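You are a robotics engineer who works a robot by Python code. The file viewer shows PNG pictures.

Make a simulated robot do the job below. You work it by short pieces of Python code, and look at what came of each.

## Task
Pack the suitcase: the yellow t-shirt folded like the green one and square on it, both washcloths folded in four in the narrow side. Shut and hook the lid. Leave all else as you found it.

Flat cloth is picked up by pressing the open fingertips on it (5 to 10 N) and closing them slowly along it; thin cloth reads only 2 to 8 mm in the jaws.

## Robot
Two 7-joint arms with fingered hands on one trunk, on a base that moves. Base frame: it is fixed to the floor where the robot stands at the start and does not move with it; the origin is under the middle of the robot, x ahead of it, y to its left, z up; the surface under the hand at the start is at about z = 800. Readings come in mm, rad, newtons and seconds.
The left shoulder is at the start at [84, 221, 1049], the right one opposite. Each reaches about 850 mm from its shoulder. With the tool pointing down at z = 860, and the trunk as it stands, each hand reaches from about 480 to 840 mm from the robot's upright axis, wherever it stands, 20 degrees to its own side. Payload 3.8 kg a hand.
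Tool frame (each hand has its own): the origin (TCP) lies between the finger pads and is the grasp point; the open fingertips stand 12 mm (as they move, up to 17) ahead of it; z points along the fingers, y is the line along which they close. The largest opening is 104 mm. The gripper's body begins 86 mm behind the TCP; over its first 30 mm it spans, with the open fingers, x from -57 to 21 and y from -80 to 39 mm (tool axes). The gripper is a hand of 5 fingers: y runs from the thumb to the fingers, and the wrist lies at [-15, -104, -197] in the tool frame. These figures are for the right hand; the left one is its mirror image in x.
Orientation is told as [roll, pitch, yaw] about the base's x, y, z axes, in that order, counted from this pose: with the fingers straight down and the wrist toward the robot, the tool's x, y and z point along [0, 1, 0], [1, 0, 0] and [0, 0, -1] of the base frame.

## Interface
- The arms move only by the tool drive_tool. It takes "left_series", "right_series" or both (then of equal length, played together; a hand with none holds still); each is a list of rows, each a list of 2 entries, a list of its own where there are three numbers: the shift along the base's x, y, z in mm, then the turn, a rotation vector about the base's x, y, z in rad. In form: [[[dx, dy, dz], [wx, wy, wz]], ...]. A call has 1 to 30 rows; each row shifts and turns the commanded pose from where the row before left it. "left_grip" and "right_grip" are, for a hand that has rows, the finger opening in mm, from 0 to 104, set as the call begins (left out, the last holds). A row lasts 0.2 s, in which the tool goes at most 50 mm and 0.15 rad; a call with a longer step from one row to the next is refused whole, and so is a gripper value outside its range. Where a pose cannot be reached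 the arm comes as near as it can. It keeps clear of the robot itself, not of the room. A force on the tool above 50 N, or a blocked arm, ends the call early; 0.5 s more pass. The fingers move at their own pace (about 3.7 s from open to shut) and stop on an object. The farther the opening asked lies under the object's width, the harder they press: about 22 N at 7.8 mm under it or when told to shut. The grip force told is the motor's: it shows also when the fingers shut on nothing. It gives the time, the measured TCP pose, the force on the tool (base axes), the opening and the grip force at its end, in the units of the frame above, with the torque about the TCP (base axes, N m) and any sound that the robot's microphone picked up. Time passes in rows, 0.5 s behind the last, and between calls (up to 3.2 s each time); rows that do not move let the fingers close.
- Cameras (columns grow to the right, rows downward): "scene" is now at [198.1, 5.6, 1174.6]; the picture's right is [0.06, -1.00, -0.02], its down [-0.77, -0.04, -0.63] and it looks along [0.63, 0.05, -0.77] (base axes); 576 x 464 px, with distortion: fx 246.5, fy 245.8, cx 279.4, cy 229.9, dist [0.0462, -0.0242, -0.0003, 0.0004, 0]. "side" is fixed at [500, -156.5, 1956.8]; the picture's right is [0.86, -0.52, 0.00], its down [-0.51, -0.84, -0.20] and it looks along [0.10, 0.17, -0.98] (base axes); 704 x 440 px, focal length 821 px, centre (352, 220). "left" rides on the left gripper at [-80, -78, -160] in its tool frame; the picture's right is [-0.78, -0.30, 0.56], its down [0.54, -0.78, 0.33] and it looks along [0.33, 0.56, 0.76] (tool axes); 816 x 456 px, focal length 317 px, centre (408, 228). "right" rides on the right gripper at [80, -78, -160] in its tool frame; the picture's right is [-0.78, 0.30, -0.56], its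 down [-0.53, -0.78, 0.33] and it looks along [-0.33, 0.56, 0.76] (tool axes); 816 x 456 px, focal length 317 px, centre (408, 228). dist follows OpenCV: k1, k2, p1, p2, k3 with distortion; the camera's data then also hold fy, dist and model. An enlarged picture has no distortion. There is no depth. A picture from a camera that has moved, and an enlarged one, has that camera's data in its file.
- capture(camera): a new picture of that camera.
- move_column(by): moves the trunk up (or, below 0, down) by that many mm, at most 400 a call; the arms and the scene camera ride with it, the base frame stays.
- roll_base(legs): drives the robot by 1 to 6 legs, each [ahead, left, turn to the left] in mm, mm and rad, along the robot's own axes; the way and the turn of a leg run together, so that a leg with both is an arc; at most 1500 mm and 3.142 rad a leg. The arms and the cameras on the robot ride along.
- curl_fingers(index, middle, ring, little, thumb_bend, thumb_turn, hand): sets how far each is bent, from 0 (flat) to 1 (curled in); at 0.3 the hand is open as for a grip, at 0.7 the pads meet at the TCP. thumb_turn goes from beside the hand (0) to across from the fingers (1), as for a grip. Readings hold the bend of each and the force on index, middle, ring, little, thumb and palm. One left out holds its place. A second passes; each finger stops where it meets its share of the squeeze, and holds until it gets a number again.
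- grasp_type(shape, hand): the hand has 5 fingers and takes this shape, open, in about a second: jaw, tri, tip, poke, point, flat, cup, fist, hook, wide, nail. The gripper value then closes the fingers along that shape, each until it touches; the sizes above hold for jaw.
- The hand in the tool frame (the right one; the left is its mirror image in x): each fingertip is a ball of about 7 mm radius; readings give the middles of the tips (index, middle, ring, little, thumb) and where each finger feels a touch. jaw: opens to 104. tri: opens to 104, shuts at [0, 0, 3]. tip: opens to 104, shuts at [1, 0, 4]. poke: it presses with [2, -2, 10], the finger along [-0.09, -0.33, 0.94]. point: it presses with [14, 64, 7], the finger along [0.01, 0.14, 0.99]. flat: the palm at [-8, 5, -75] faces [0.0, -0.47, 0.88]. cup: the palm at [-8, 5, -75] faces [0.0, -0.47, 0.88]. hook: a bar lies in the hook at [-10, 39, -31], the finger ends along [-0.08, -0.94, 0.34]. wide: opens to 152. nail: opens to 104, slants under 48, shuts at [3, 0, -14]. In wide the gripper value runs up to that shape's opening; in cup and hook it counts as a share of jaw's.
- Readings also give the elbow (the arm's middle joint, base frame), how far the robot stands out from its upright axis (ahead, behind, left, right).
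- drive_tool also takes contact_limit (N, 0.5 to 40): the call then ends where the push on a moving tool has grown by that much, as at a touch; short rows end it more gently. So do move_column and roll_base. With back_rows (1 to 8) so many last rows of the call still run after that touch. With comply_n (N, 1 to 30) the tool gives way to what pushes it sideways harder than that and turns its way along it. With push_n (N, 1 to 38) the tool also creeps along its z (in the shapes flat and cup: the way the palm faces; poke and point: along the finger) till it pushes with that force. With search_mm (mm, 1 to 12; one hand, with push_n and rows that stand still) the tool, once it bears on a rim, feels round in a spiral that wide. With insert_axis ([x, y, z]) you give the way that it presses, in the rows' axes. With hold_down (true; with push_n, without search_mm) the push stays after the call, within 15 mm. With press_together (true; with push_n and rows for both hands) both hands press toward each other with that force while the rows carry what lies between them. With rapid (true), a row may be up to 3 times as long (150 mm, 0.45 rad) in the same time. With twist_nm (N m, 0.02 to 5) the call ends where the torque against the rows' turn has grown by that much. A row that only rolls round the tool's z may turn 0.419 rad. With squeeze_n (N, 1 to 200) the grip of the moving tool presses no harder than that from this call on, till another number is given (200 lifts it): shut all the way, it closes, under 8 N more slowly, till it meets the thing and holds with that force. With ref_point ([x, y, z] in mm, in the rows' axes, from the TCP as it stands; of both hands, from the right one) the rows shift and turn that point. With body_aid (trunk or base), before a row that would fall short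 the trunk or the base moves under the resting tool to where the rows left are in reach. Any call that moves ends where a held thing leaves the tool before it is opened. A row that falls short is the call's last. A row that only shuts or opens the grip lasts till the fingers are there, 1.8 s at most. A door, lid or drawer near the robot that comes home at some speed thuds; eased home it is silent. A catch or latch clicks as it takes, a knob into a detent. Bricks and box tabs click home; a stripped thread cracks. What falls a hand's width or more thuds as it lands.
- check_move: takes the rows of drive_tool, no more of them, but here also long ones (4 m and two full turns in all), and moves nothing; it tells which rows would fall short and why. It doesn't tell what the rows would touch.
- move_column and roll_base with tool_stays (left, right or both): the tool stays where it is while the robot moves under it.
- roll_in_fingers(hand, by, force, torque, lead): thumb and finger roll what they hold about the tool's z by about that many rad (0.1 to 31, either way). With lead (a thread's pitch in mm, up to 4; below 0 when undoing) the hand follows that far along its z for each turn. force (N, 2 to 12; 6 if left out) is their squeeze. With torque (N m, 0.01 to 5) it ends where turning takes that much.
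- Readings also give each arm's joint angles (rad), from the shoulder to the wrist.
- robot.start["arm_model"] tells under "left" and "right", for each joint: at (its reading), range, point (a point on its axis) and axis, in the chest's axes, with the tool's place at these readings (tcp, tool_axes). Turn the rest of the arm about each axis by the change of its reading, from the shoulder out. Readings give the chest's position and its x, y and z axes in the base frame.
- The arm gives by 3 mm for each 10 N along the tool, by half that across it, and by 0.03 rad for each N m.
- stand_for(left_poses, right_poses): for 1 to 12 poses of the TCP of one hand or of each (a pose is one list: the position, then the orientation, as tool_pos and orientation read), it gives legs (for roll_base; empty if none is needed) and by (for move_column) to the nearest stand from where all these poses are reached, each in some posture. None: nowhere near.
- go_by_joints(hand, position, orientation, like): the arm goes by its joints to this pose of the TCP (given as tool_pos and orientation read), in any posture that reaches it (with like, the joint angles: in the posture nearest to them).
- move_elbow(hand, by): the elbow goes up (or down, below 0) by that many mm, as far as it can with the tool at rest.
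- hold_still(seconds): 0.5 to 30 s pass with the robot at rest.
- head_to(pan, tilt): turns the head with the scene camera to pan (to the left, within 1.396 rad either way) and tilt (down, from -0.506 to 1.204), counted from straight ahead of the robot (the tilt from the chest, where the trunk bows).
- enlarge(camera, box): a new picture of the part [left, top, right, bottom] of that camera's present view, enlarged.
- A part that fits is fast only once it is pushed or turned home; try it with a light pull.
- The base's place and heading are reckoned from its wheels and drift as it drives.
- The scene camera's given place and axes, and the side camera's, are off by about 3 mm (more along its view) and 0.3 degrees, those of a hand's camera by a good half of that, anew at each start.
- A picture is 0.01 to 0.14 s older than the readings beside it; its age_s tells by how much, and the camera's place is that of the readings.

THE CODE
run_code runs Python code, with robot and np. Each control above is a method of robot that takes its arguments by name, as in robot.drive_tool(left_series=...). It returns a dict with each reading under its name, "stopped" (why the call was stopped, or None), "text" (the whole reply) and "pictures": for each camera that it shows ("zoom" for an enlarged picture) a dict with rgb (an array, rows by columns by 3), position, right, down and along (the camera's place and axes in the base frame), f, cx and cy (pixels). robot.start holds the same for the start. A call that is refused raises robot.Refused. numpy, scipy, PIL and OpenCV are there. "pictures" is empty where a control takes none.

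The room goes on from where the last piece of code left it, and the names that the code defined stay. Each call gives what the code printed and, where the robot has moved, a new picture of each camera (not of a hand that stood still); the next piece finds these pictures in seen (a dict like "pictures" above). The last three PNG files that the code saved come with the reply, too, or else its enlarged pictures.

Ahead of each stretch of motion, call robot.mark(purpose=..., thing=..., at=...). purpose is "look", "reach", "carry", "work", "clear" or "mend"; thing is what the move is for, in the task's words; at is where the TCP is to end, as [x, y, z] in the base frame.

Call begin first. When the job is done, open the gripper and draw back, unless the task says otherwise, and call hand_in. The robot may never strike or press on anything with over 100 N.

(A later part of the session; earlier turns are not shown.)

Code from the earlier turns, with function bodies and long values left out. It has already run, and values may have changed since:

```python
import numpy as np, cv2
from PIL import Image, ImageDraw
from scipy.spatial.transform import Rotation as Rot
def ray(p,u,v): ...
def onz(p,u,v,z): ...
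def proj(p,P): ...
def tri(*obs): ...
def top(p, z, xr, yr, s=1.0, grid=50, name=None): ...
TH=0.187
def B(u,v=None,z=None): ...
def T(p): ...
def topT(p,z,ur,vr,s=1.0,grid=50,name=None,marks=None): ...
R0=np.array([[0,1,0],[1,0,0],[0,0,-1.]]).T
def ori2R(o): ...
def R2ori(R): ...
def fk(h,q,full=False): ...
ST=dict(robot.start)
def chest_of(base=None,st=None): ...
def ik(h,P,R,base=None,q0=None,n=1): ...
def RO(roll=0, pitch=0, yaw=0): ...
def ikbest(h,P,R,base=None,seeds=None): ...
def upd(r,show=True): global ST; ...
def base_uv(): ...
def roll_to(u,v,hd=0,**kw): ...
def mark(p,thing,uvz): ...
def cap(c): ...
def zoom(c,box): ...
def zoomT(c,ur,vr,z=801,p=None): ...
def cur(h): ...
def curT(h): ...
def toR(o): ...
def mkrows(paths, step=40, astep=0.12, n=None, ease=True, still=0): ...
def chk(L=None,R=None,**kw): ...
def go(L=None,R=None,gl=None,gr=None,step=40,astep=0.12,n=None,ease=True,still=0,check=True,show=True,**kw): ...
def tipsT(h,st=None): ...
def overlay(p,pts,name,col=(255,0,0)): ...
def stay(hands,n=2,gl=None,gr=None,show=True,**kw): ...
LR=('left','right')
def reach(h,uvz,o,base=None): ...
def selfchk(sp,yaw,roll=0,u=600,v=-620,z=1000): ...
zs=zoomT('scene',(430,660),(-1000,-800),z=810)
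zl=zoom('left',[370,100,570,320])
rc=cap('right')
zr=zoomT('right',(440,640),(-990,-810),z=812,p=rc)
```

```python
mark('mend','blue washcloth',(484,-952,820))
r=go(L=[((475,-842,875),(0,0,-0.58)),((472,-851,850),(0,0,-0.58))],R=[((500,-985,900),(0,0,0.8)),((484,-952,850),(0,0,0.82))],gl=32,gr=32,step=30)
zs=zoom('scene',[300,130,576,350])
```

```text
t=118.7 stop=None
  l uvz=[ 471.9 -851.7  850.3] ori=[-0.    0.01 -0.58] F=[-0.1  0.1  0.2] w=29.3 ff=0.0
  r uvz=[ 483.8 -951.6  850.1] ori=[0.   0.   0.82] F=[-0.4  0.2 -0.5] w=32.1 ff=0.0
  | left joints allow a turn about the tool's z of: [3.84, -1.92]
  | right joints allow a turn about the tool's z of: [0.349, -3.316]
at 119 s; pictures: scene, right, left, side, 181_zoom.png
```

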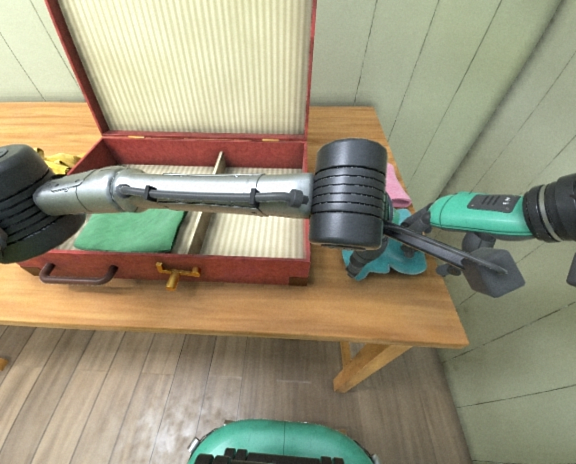

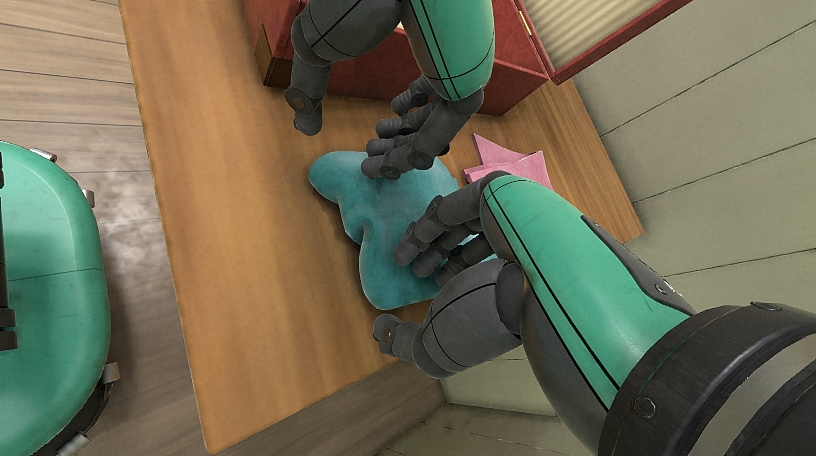

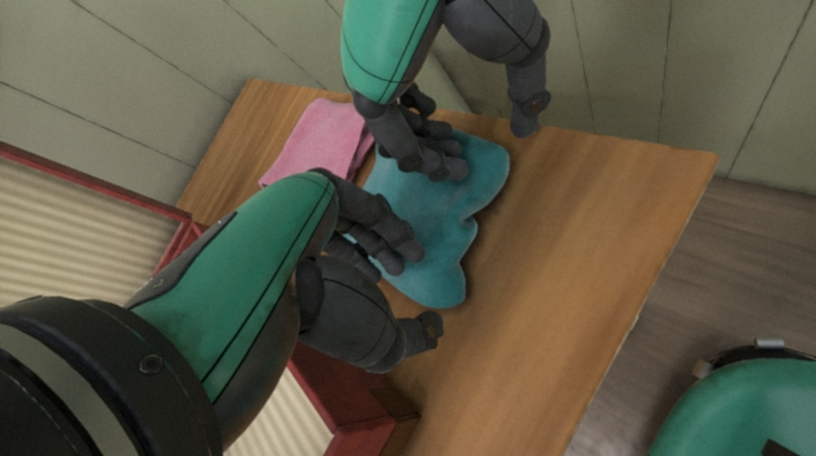

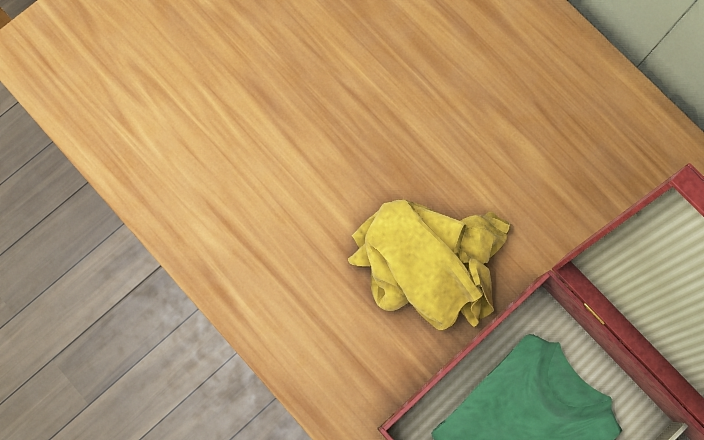

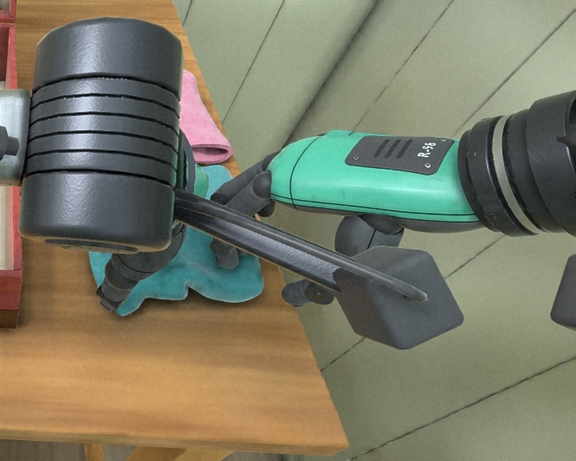

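```python
r=go(L=[((473,-852,822),None)],R=[((485,-951,822),None)],step=16,show=False)
r=stay(LR,4,push_n=6)
r=stay(LR,6,gl=0,gr=0,push_n=6)
r=go(L=[((490,-850,880),(0,0,-0.62)),((540,-840,990),(0,0,-0.7))],R=[((498,-952,880),(0,0,0.78)),((540,-948,990),(0,0,0.7))],step=25)
zs=zoomT('scene',(500,580),(-1000,-800),z=930)
```

```text
t=121.1 stop=None
  l uvz=[ 472.7 -851.9  820.3] ori=[-0.    0.   -0.58] F=[ 0.4 -0.1  4.9] w=30.2 ff=0.1
  r uvz=[ 485.3 -950.7  824. ] ori=[-0.   -0.    0.82] F=[-0.5 -1.   5.6] w=33.0 ff=0.0
  | left joints allow a turn about the tool's z of: [3.84, -1.745]
  | right joints allow a turn about the tool's z of: [0.349, -3.316]
t=125.0 stop=None
  l uvz=[ 472.7 -851.2  814.3] ori=[-0.01  0.   -0.58] F=[0.2 0.2 6.7] w=0.0 ff=21.8
  r uvz=[ 485.5 -950.4  825.2] ori=[-0.   -0.    0.82] F=[0.5 2.3 5.6] w=0.0 ff=21.9
  | left joints allow a turn about the tool's z of: [3.84, -1.745]
  | right joints allow a turn about the tool's z of: [0.349, -3.316]
t=127.2 stop=None
  l uvz=[ 539.7 -840.2  987.3] ori=[ 0.   0.  -0.7] F=[-0.   0.5 -0.1] w=0.0 ff=3.1
  r uvz=[ 539.7 -948.5  986.8] ori=[0.  0.  0.7] F=[-0.3  0.1 -0.2] w=0.0 ff=2.7
  | left joints allow a turn about the tool's z of: [2.269, -2.269]
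  | right joints allow a turn about the tool's z of: [3.142, -2.967]
at 127 s; pictures: scene, right, left, side, 190_zoom.png
```

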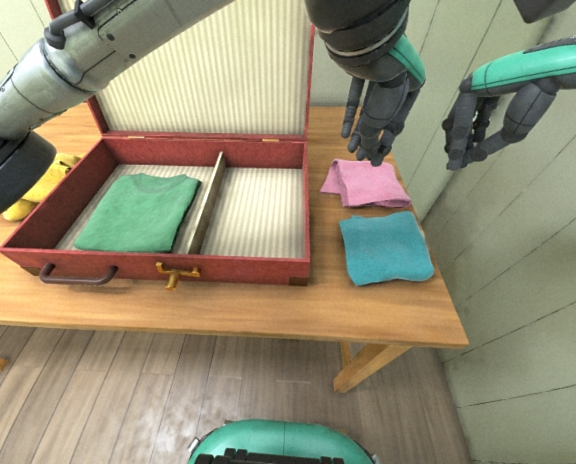

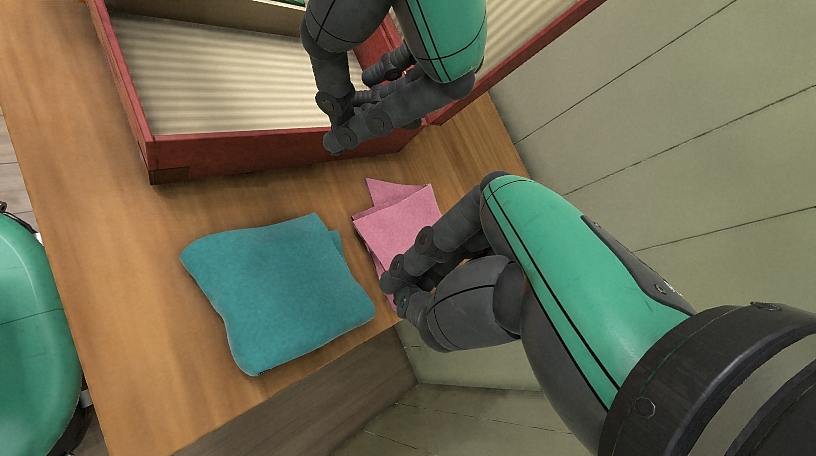

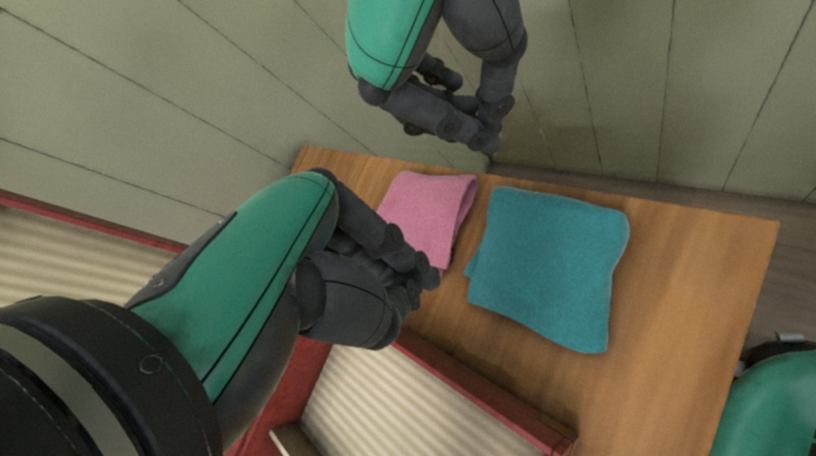

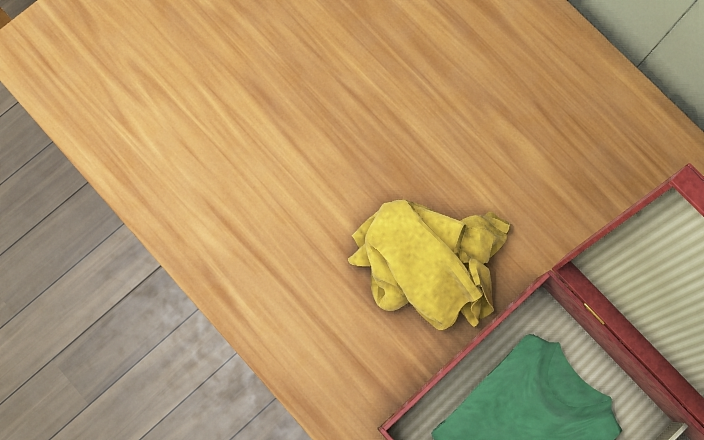

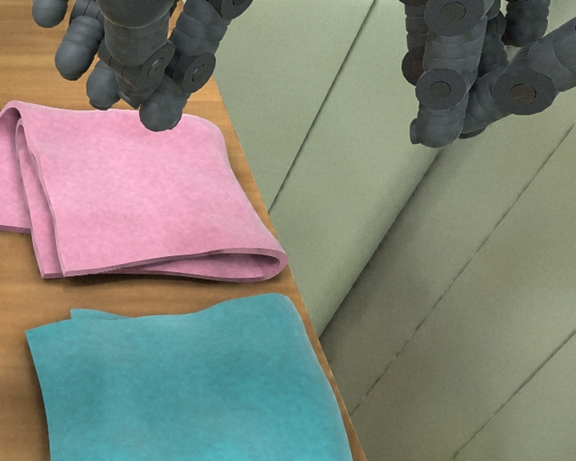

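```python
zs=zoomT('scene',(430,660),(-1000,-800),z=810)
topT(zs,812,(420,700),(-1020,-760),2.5,name='a.png')
zl=zoom('left',[450,170,650,370]); topT(zl,812,(420,700),(-1020,-760),2.5,name='b.png')
zr=zoom('right',[170,200,390,390]); Image.fromarray(zr['rgb']).save('c.png')
print(ST['left_fingertips'],ST['right_fingertips'])
```

```text
[[-8.5, 0.6, 3.7], [12.0, 0.0, 2.8], [27.2, 2.6, 0.1], [43.1, 5.9, -11.9], [1.3, 1.8, -3.0]] [[8.0, 0.8, 4.1], [-11.2, 3.6, 5.5], [-28.2, 4.7, 0.4], [-43.1, 5.8, -12.0], [-2.5, -1.6, 0.3]]
at 127 s; pictures: a.png, b.png, c.png
```

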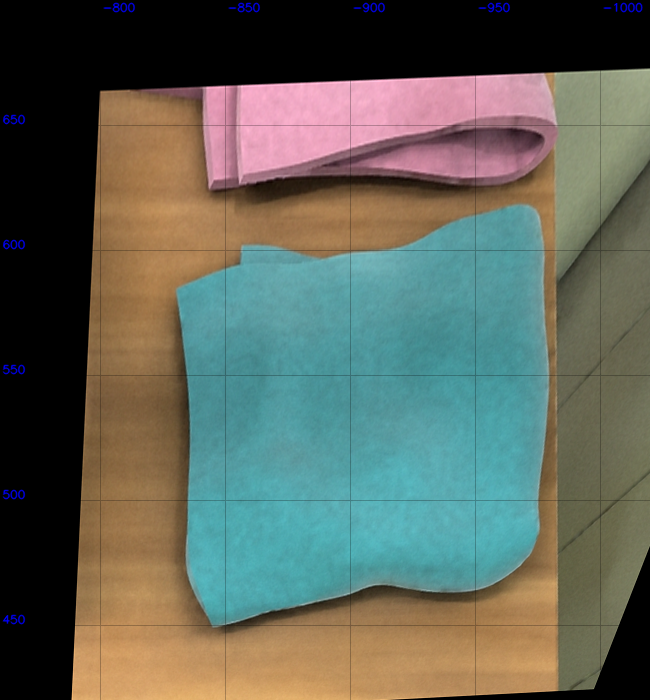

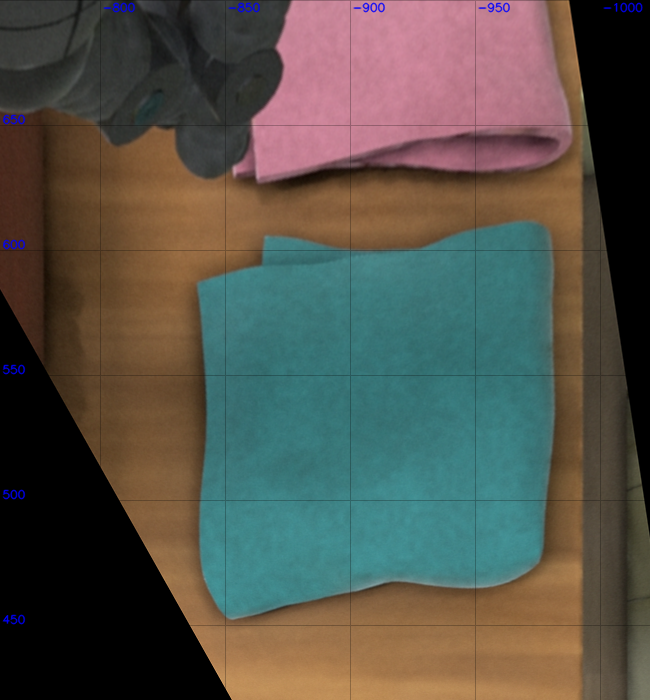

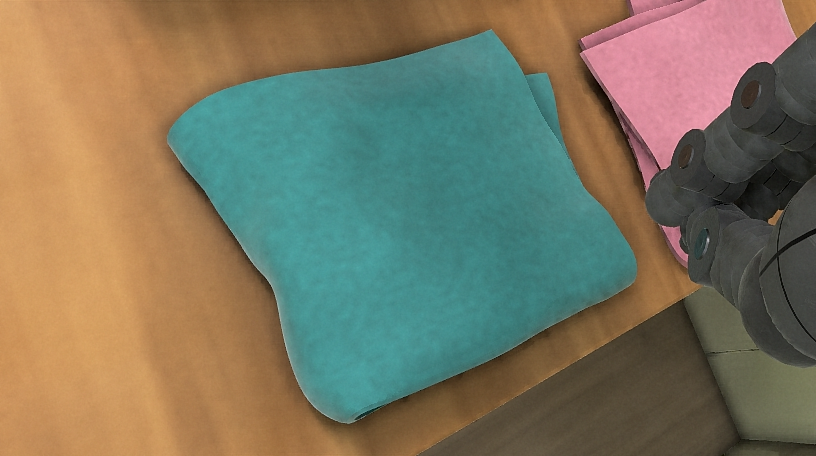

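```python
def handpts(h,w=0):
    t=7+w/2; S=[]
    def cap_(a,b,r0,r1,n=4):
        for k in np.linspace(0,1,n): S.append([*(np.array(a)*(1-k)+np.array(b)*k),r0*(1-k)+r1*k])
    for x,z,xk in ((6,4,12),(-11,4,-9),(-28,0,-29),(-42,-12,-48)):
        pip=((x+xk)/2,min(64,34+w*0.3),z-42)
        cap_((x,t,z),pip,7.5,10); cap_(pip,(xk,27,-80),10,12)
        cap_((xk*.85-2,18,-88),(xk*.6-6,-45,-140),17,20)
    cap_((0,-t,3),(0,-32-w*.28,-35),8,13); cap_((0,-32-w*.28,-35),(0,-38-w*.15,-85),14,21)
    cap_((-15,-60,-152),(-15,-135,-232),32,44)
    cap_((10,-95,-180),(85,-86,-171),9,9); S.append([85,-86,-171,25])
    S=np.array(S,float)
    if h=='left': S[:,0]*=-1
    return S
def handW(h,uvz,o,w=0):
    S=handpts(h,w); return np.c_[T(B(uvz)+S[:,:3]@toR(o).T),S[:,3]]
def gap(Lp,Rp,w=0):
    a=handW('left',*Lp,w);b=handW('right',*Rp,w)
    return round(float((np.linalg.norm(a[:,None,:3]-b[None,:,:3],axis=2)-a[:,None,3]-b[None,:,3]).min()),1)
def boxgap(h,pose,boxes,w=0):
    a=handW(h,*pose,w); out=[]
    for lo,hi in boxes:
        d=np.linalg.norm(np.maximum(0,np.maximum(np.array(lo)-a[:,:3],a[:,:3]-np.array(hi))),axis=1)-a[:,3]; out.append(round(float(d.min()),1))
    return out
oL=(-0.2,-0.05,-0.23); oR=(0.2,-0.05,0.47)
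print(gap(((473,-852,822),(0,0,-0.58)),((485,-951,822),(0,0,0.82)),32), gap(((470,-858,822),oL),((483,-958,822),oR),34))
print(boxgap('left',((470,-856,812),oL),[((450,-779,800),(760,-300,877))],34))
mark('mend','blue washcloth',(483,-962,820))
r=go(L=[((485,-850,900),oL),((470,-854,850),oL),((470,-856,824),oL)],R=[((495,-962,900),oR),((483,-964,850),oR),((483,-962,828),oR)],gl=34,gr=34,step=28)
r=stay(LR,4,push_n=7)
zs=zoom('right',[300,130,520,360])
```

```text
9.8 23.4
[9.1]
t=129.4 stop=None
  l uvz=[ 470.5 -856.5  824.1] ori=[-0.2  -0.05 -0.23] F=[0.1 1.  0.1] w=34.4 ff=0.2
  r uvz=[ 482.9 -962.2  827.7] ori=[ 0.2  -0.05  0.47] F=[-0.3 -0.3  0.9] w=34.2 ff=0.1
  | left joints allow a turn about the tool's z of: [4.189, -1.571]
  | right joints allow a turn about the tool's z of: [0.349, -3.491]
t=130.7 stop=None
  l uvz=[ 470.2 -858.   818.5] ori=[-0.21 -0.05 -0.23] F=[-0.3  0.8  5.2] w=31.5 ff=0.0
  r uvz=[ 483.1 -961.6  823.7] ori=[ 0.2  -0.05  0.47] F=[ 0.5 -0.3  3.9] w=34.2 ff=0.0
  | left joints allow a turn about the tool's z of: [4.189, -1.571]
  | right joints allow a turn about the tool's z of: [0.349, -3.491]
at 131 s; pictures: scene, right, left, side, 199_zoom.png
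```

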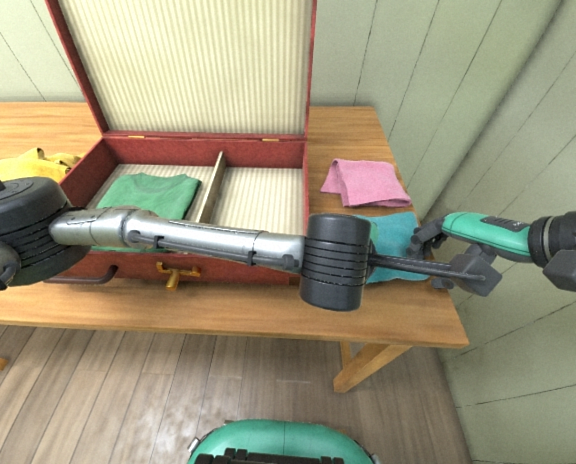

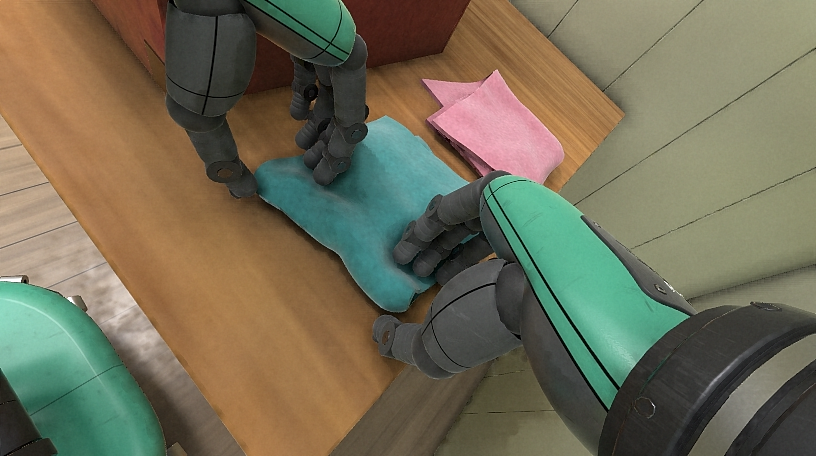

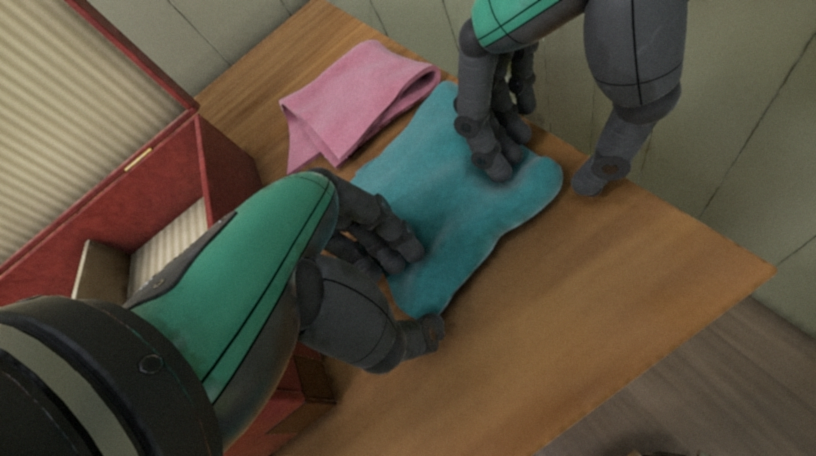

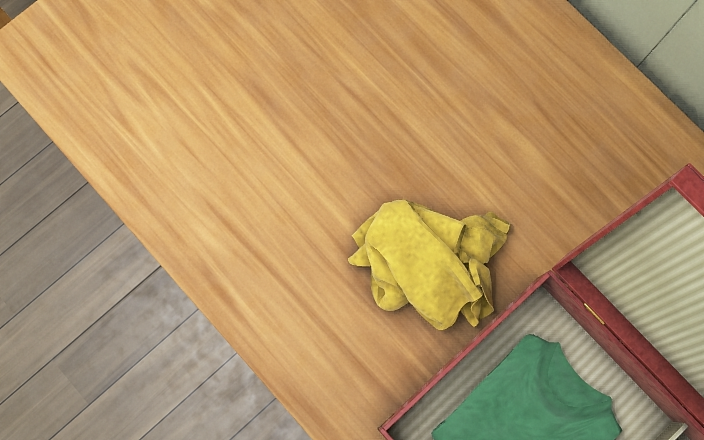

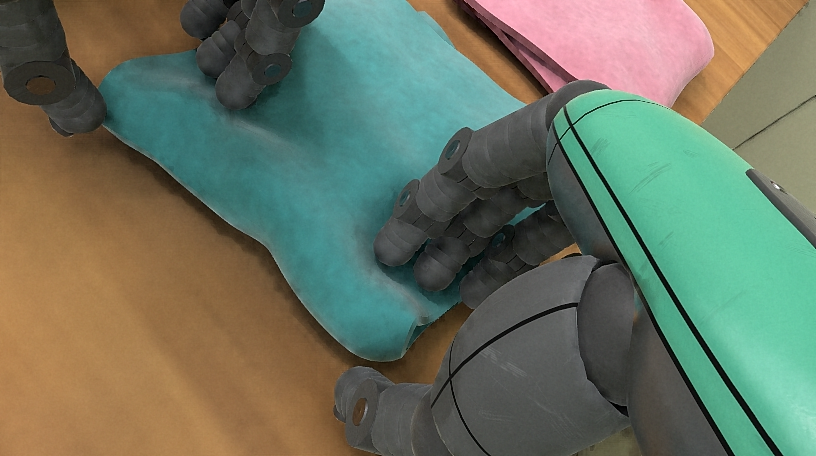

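```python
def rel(h,d,o=None): return (tuple(curT(h)+np.array(d,float)),o)
r=go(L=[rel('left',(1,-2,-2),(-0.2,-0.15,-0.23))],R=[rel('right',(1,3,-3),(0.2,-0.2,0.47))],n=3,ease=False,push_n=7,check=False,show=False)
r=go(L=[rel('left',(0,-3,0))],R=[rel('right',(0,3,0))],n=6,ease=False,gl=0,gr=0,push_n=7,check=False)
r=go(L=[rel('left',(8,0,45))],R=[rel('right',(8,0,40))],step=12)
zs=zoom('right',[280,130,520,380])
```

```text
t=135.1 stop=None
  l uvz=[ 472.  -862.6  816.2] ori=[-0.2  -0.15 -0.23] F=[-0.1  3.   6.5] w=0.0 ff=22.1
  r uvz=[ 483.5 -954.9  820.6] ori=[ 0.2  -0.2   0.47] F=[ 0.8 -1.8  7.2] w=4.2 ff=22.3
  | left joints allow a turn about the tool's z of: [1.222, -1.396]
  | right joints allow a turn about the tool's z of: [0.0, 0.0]
t=136.6 stop=None
  l uvz=[ 479.8 -863.   857.9] ori=[-0.19 -0.15 -0.23] F=[0.  0.6 0. ] w=0.0 ff=22.1
  r uvz=[ 491.8 -954.9  856.8] ori=[ 0.2  -0.19  0.47] F=[-0.6  0.  -0.4] w=2.0 ff=22.2
  | left joints allow a turn about the tool's z of: [4.363, -1.396]
  | right joints allow a turn about the tool's z of: [0.175, 0.0]
at 137 s; pictures: scene, right, left, side, 205_zoom.png
```

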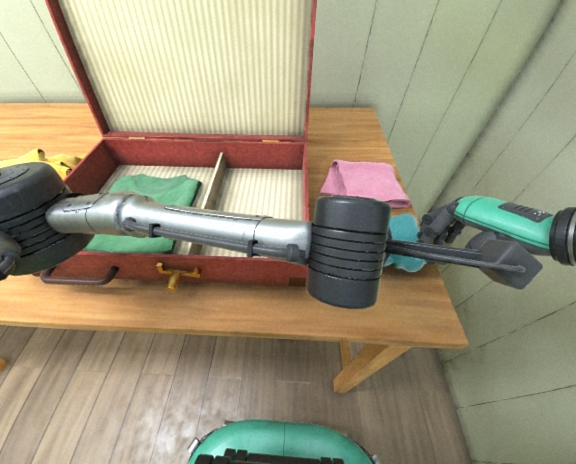

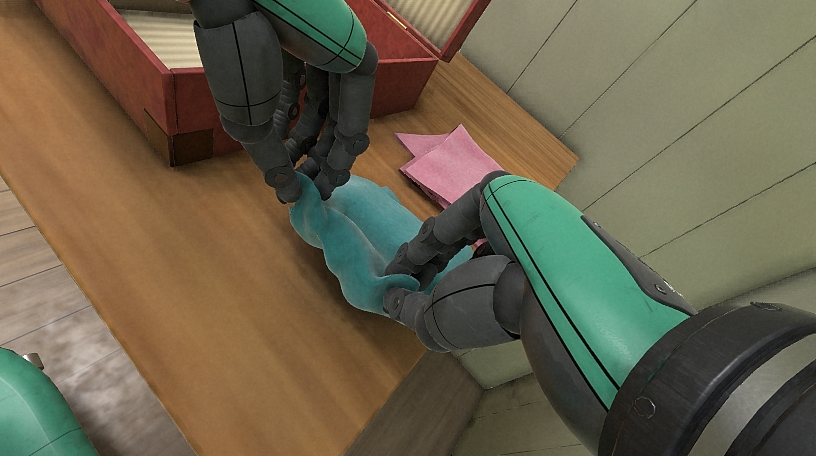

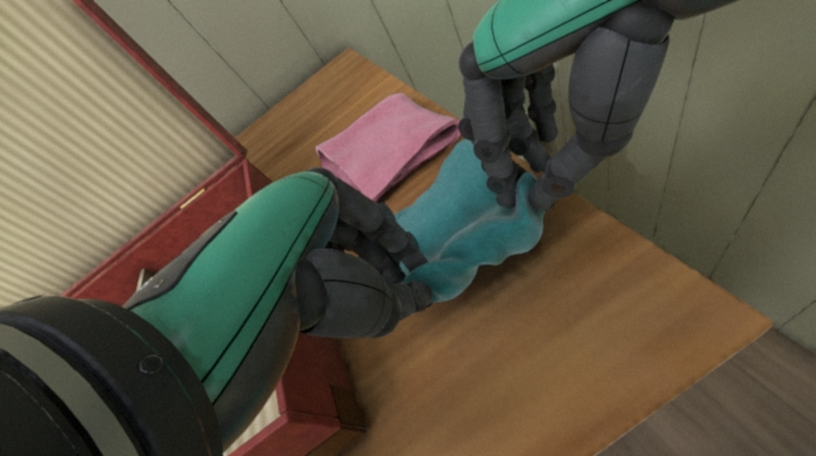

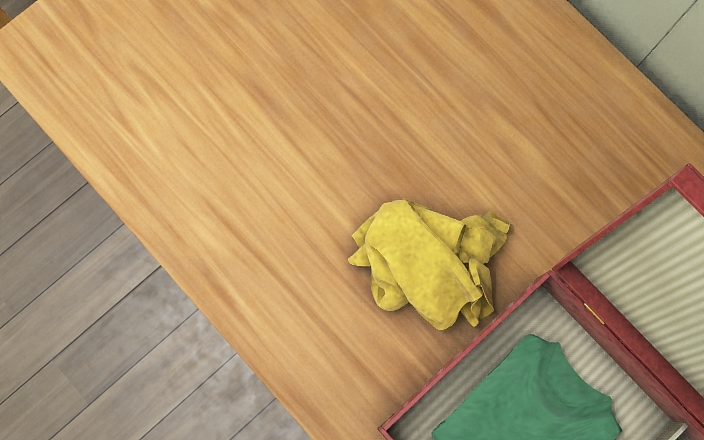

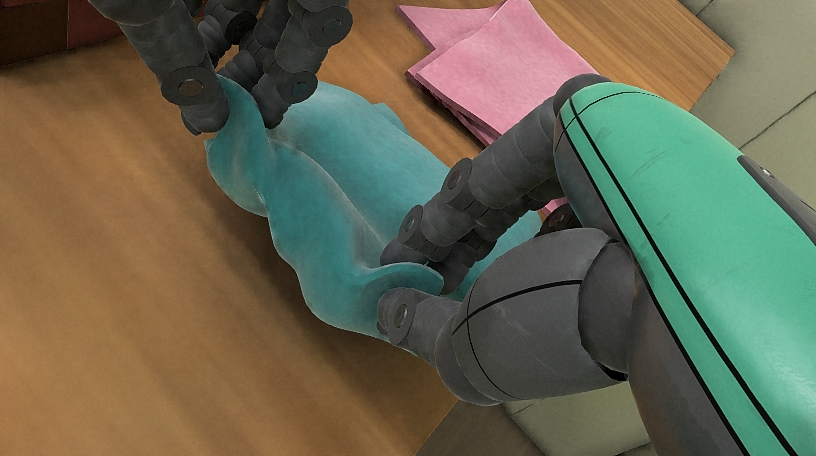

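```python
def pair(u,v,z,sp,roll=0.1,pitch=0,yaw=0.55,lineyaw=0):
    d=np.array([-np.sin(lineyaw),np.cos(lineyaw)])*sp/2
    return ((u+d[0],v+d[1],z),(-roll,pitch,lineyaw-yaw)),((u-d[0],v-d[1],z),(roll,pitch,lineyaw+yaw))
def gopair(ws,**kw): return go(L=[w[0] for w in ws],R=[w[1] for w in ws],**kw)
mark('carry','blue washcloth',(610,-715,865))
ws=[pair(530,-905,950,100,0.2,-0.1,0.37,0.06),pair(570,-880,1030,104,0.18,-0.05,0.4),pair(640,-680,1030,104,0.15,-0.05,0.45)]
print([gap(*w) for w in ws])
r=gopair(ws,step=28)
zs=zoomT('scene',(600,680),(-780,-580),z=950)
```

```text
[33.2, 30.4, 31.3]
t=140.3 stop=None
  l uvz=[ 640.5 -628.1 1029.6] ori=[-0.15 -0.05 -0.45] F=[ 0.  -0.4 -0.1] w=0.0 ff=22.1
  r uvz=[ 639.5 -731.7 1030.1] ori=[ 0.15 -0.05  0.44] F=[-0.5  0.8 -0.2] w=1.8 ff=21.7
  | left joints allow a turn about the tool's z of: [1.745, -2.443]
  | right joints allow a turn about the tool's z of: [2.094, -1.92]
at 140 s; pictures: scene, right, left, side, 210_zoom.png
```

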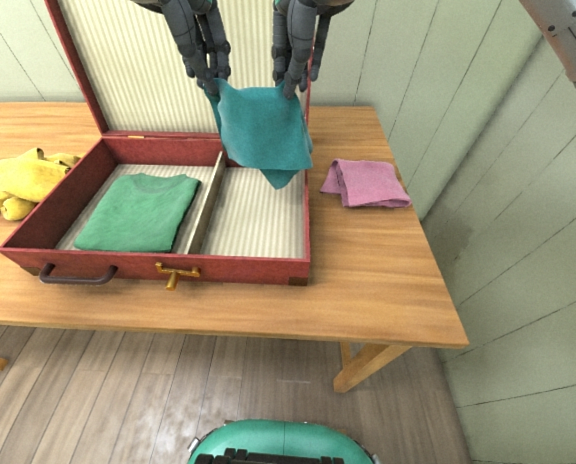

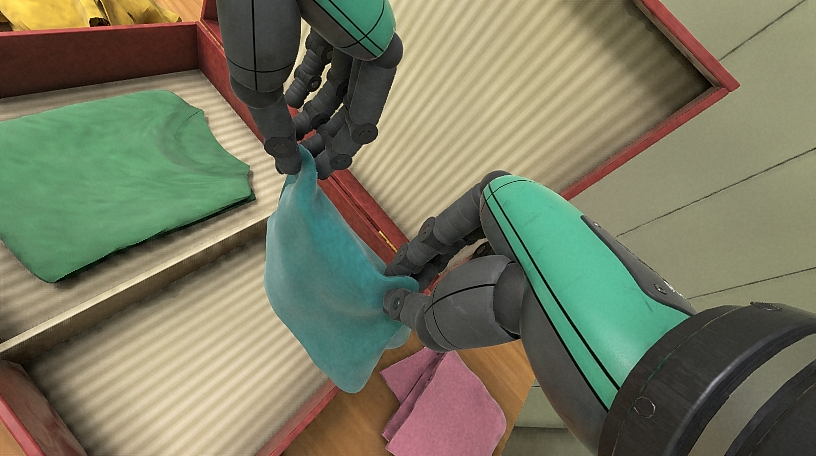

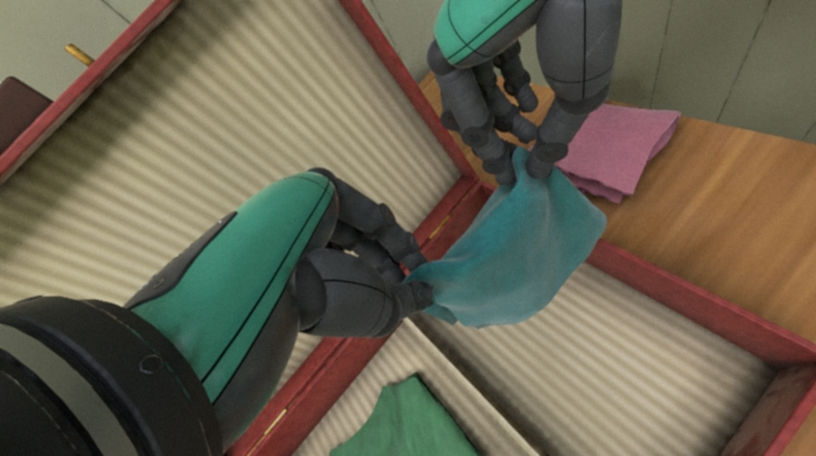

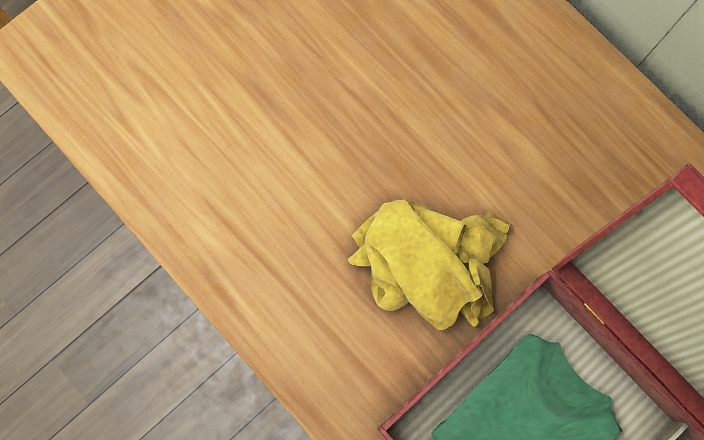

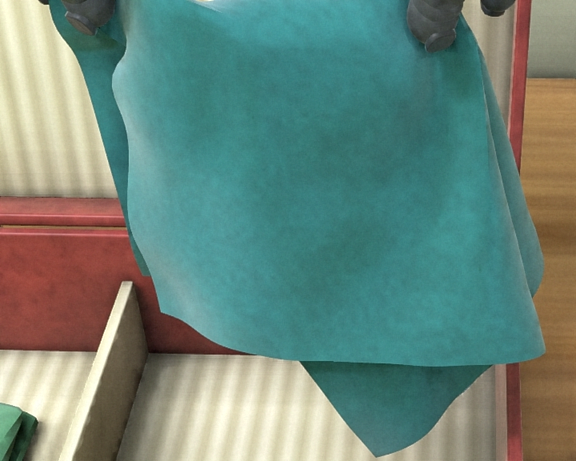

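```python
def pairR(u,v,z,sp,roll=0.15,pitch=0,yaw=0.45,ly=0):
    d=np.array([-np.sin(ly),np.cos(ly)])*sp/2; out=[]
    for s in (1,-1):
        R=Rot.from_euler('z',TH+ly).as_matrix()@Rot.from_euler('y',pitch).as_matrix()@Rot.from_euler('x',-s*roll).as_matrix()@Rot.from_euler('z',-s*yaw).as_matrix()@R0
        out.append(((u+s*d[0],v+s*d[1],z),R))
    return tuple(out)
ly=0.7; tv=np.array([np.cos(ly),np.sin(ly)]); e=np.array([462,-931.])
ws=[pairR(610,-780,1060,104,0.15,0,0.45,0.35)]+[pairR(*(e+s*tv),z,103,0.15,p,0.45,ly) for s,z,p in ((142,1030,0),(142,975,0),(130,945,0),(102,910,-0.05),(64,870,-0.1),(25,840,-0.15),(0,826,-0.15))]
CASE=[((450,-779,800),(760,-300,877))]
print([gap(*w) for w in ws],[boxgap('left',w[0],CASE) for w in ws])
chk(L=[w[0] for w in ws],R=[w[1] for w in ws],step=24)
```

```text
[27.7, 26.7, 26.7, 26.7, 26.7, 26.7, 26.7, 26.7] [[170.5], [140.8], [86.0], [57.2], [28.1], [21.0], [37.8], [50.9]]
rows 21 every row is in reach
at 143 s; pictures: scene, side
```

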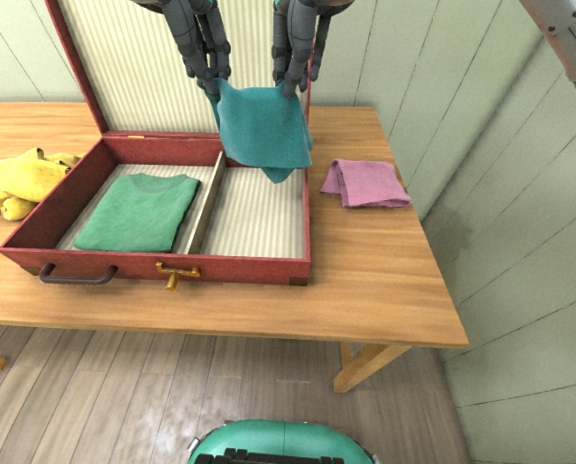

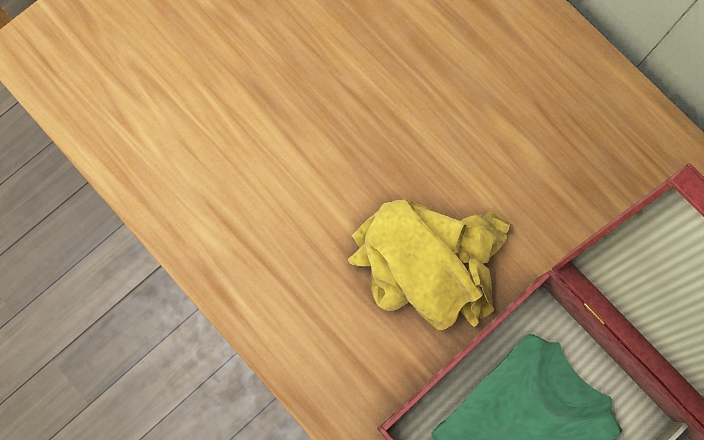

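```python
zs=zoom('scene',[190,60,340,200]); zl=zoom('left',[390,130,630,350]); zr=zoom('right',[240,130,460,400])
```

```text
at 143 s; pictures: 214_zoom.png, 215_zoom.png, 216_zoom.png
```

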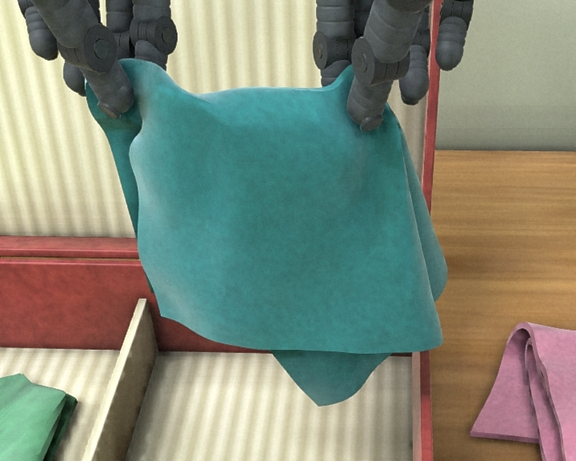

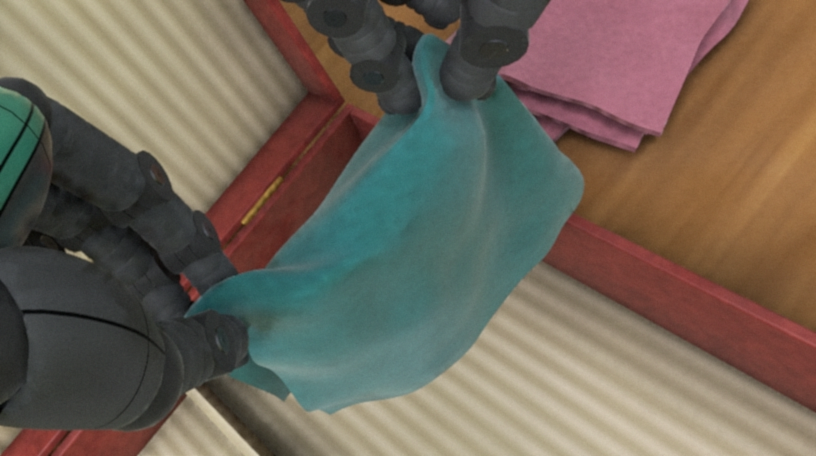

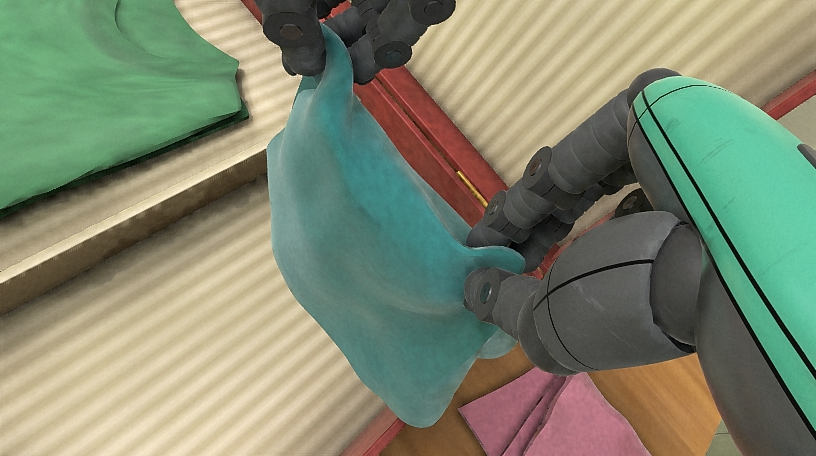

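```python
mark('mend','blue washcloth',(495,-970,826))
r=gopair(ws,step=24)
r=gopair([pairR(*(e-3*tv),829,103,0.15,-0.15,0.45,ly)],gl=24,gr=24,n=5,ease=False,show=False)
w2=[pairR(*(e-8*tv),865,108,0.15,-0.12,0.45,ly),pairR(500,-925,925,125,0.18,-0.05,0.42,0.0),pairR(545,-920,915,115,0.2,0,0.38,-0.8)]
print([gap(*w,34) for w in w2])
r=gopair(w2,gl=34,gr=34,astep=0.14)
```

```text
t=147.2 stop=None
  l uvz=[ 427.9 -891.5  825.6] ori=[-0.07 -0.2   0.24] F=[0.4 0.4 0.6] w=0.0 ff=21.7
  r uvz=[ 495.9 -970.1  827. ] ori=[ 0.07 -0.2   1.16] F=[0.5 0.9 2.5] w=0.3 ff=22.1
  | left joints allow a turn about the tool's z of: [1.92, -0.698]
  | right joints allow a turn about the tool's z of: [0.873, -2.793]
[31.7, 52.5, 40.7]
Traceback (most recent call last):
  File "code51", line 7, in <module>
    r=gopair(w2,gl=34,gr=34,astep=0.14)
  File "code48", line 5, in gopair
    def gopair(ws,**kw): return go(L=[w[0] for w in ws],R=[w[1] for w in ws],**kw)
                                ~~^^^^^^^^^^^^^^^^^^^^^^^^^^^^^^^^^^^^^^^^^^^^^^^^
  File "code12", line 39, in go
    if 'every row is in reach' not in t: raise RuntimeError(t)
                                         ^^^^^^^^^^^^^^^^^^^^^
RuntimeError: right hand would fall short: row 10, 11, 12, 13, 14 (row 10: joint 2, 4 at its end (1 is at the shoulder); short by 2.0 mm and 0.052 rad; the last pose is in reach with the trunk moved by -100.0 mm; with body_aid the robot looks for a place from which the rows are in reach)
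left fingertips at the last pose, as now bent (base frame): [[745.0, -775.0, 914.0], [759.0, -766.0, 911.0], [773.0, -757.0, 912.0], [789.0, -749.0, 921.0], [729.0, -739.0, 911.0]]
right fingertips at the last pose, as now bent (base frame): [[692.0, -847.0, 915.0], [688.0, -863.0, 912.0], [683.0, -880.0, 911.0], [681.0, -897.0, 921.0], [665.0, -846.0, 915.0]]
at 149 s; pictures: scene, right, left, side
```

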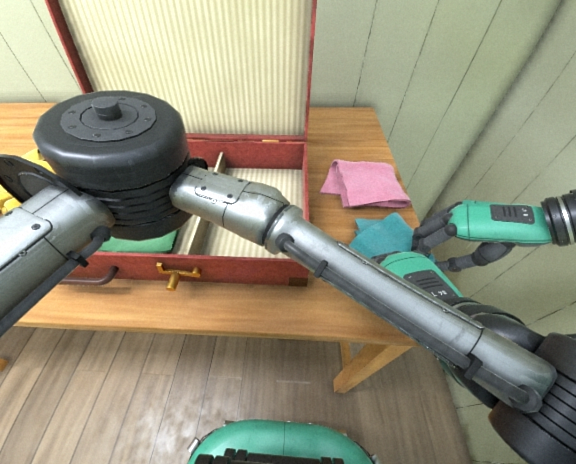

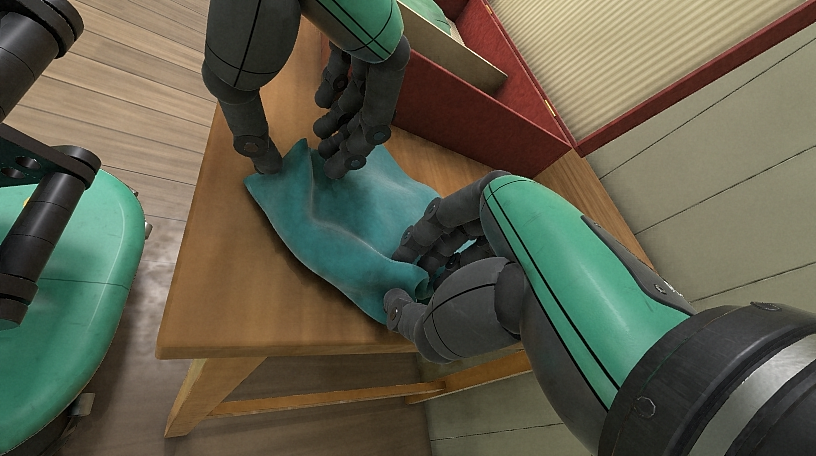

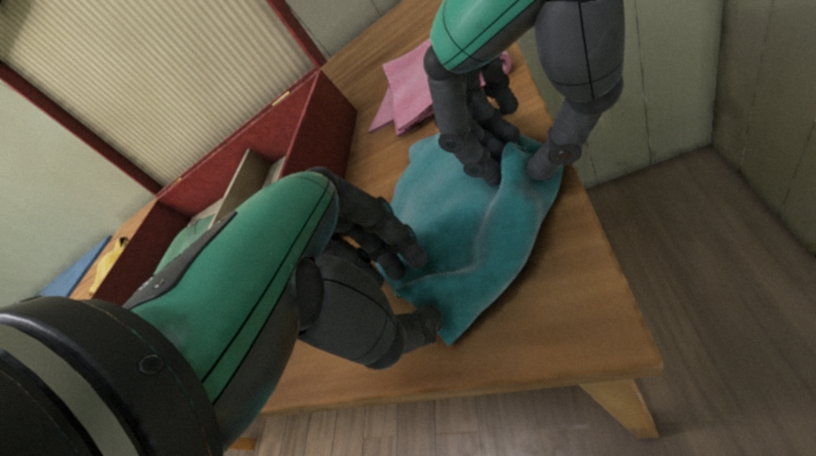

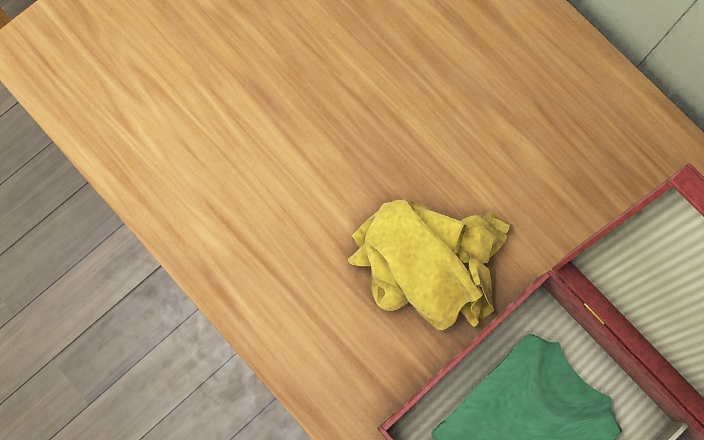

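```python
w2=[pairR(*(e-8*tv),868,108,0.15,-0.12,0.45,ly),pairR(505,-925,915,130,0.18,-0.05,0.42,0.0),(((590,-865,905),(-0.15,0,-1.1)),((520,-975,905),(0.2,0.05,-0.1)))]
print([gap(*w,34) for w in w2])
r=gopair(w2,gl=34,gr=34,astep=0.14)
```

```text
[31.7, 57.5, 63.4]
t=151.8 stop=None
  l uvz=[ 590.5 -865.7  905. ] ori=[-0.15 -0.   -1.1 ] F=[-0.1  0.6  0.3] w=34.0 ff=0.0
  r uvz=[ 520.9 -974.6  904.6] ori=[ 0.19  0.05 -0.11] F=[-0.1  0.2 -0.2] w=31.9 ff=0.1
  | left joints allow a turn about the tool's z of: [1.222, -2.269]
  | right joints allow a turn about the tool's z of: [2.269, -3.84]
at 152 s; pictures: scene, right, left, side
```

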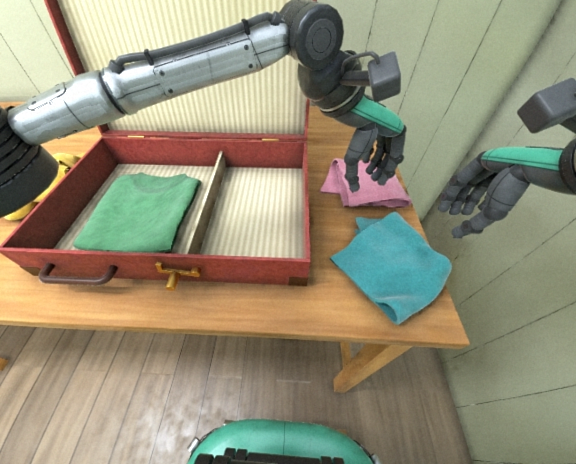

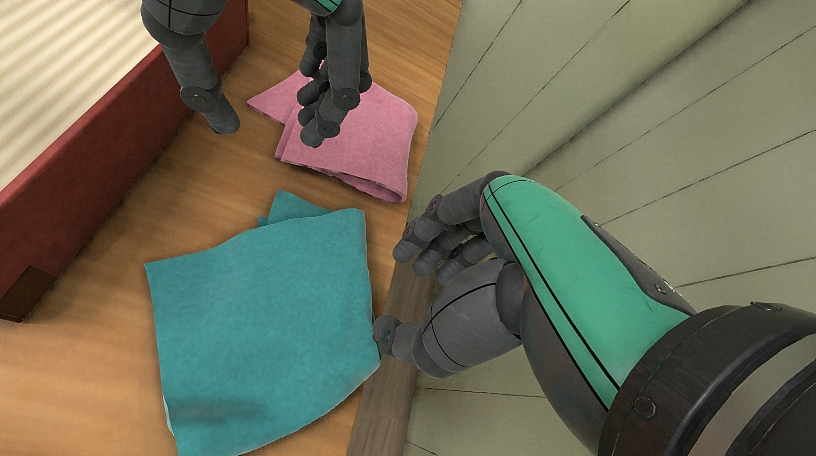

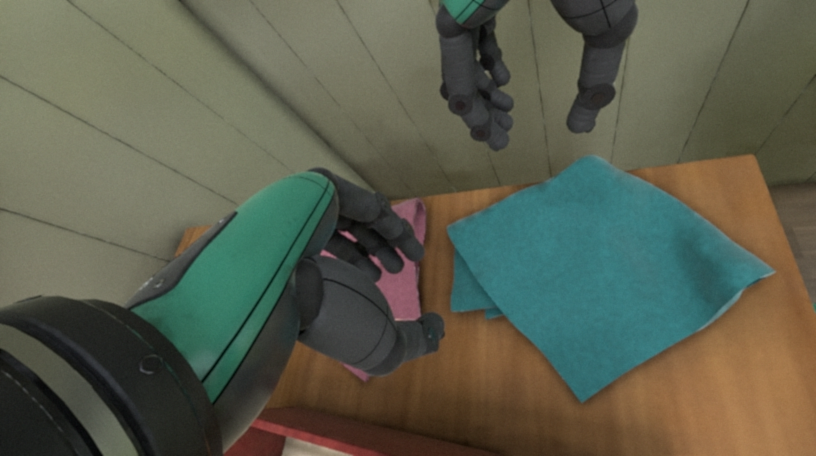

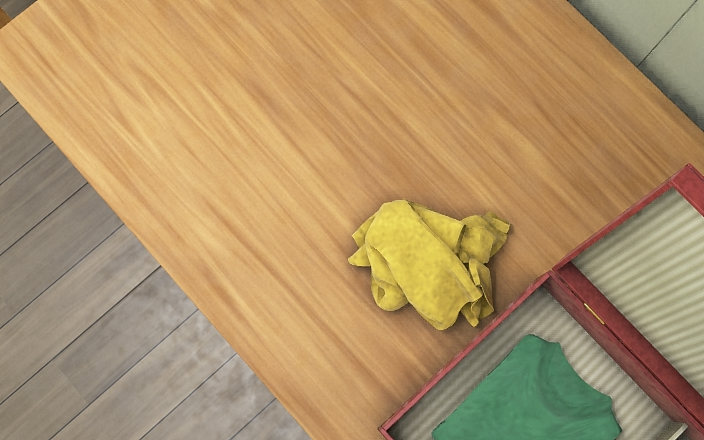

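```python
zs=zoom('scene',[320,195,465,330]); zl=zoom('left',[430,140,790,415]); zr=zoom('right',[130,170,410,456])
a=topT(zs,810,(360,660),(-1020,-770),2.0); b=topT(zl,810,(360,660),(-1020,-770),2.0); c=topT(zr,810,(360,660),(-1020,-770),2.0)
Image.fromarray(np.hstack([a,b,c])).save('a.png'); Image.fromarray(zs['rgb']).save('b.png')
```

```text
at 152 s; pictures: a.png, b.png
```

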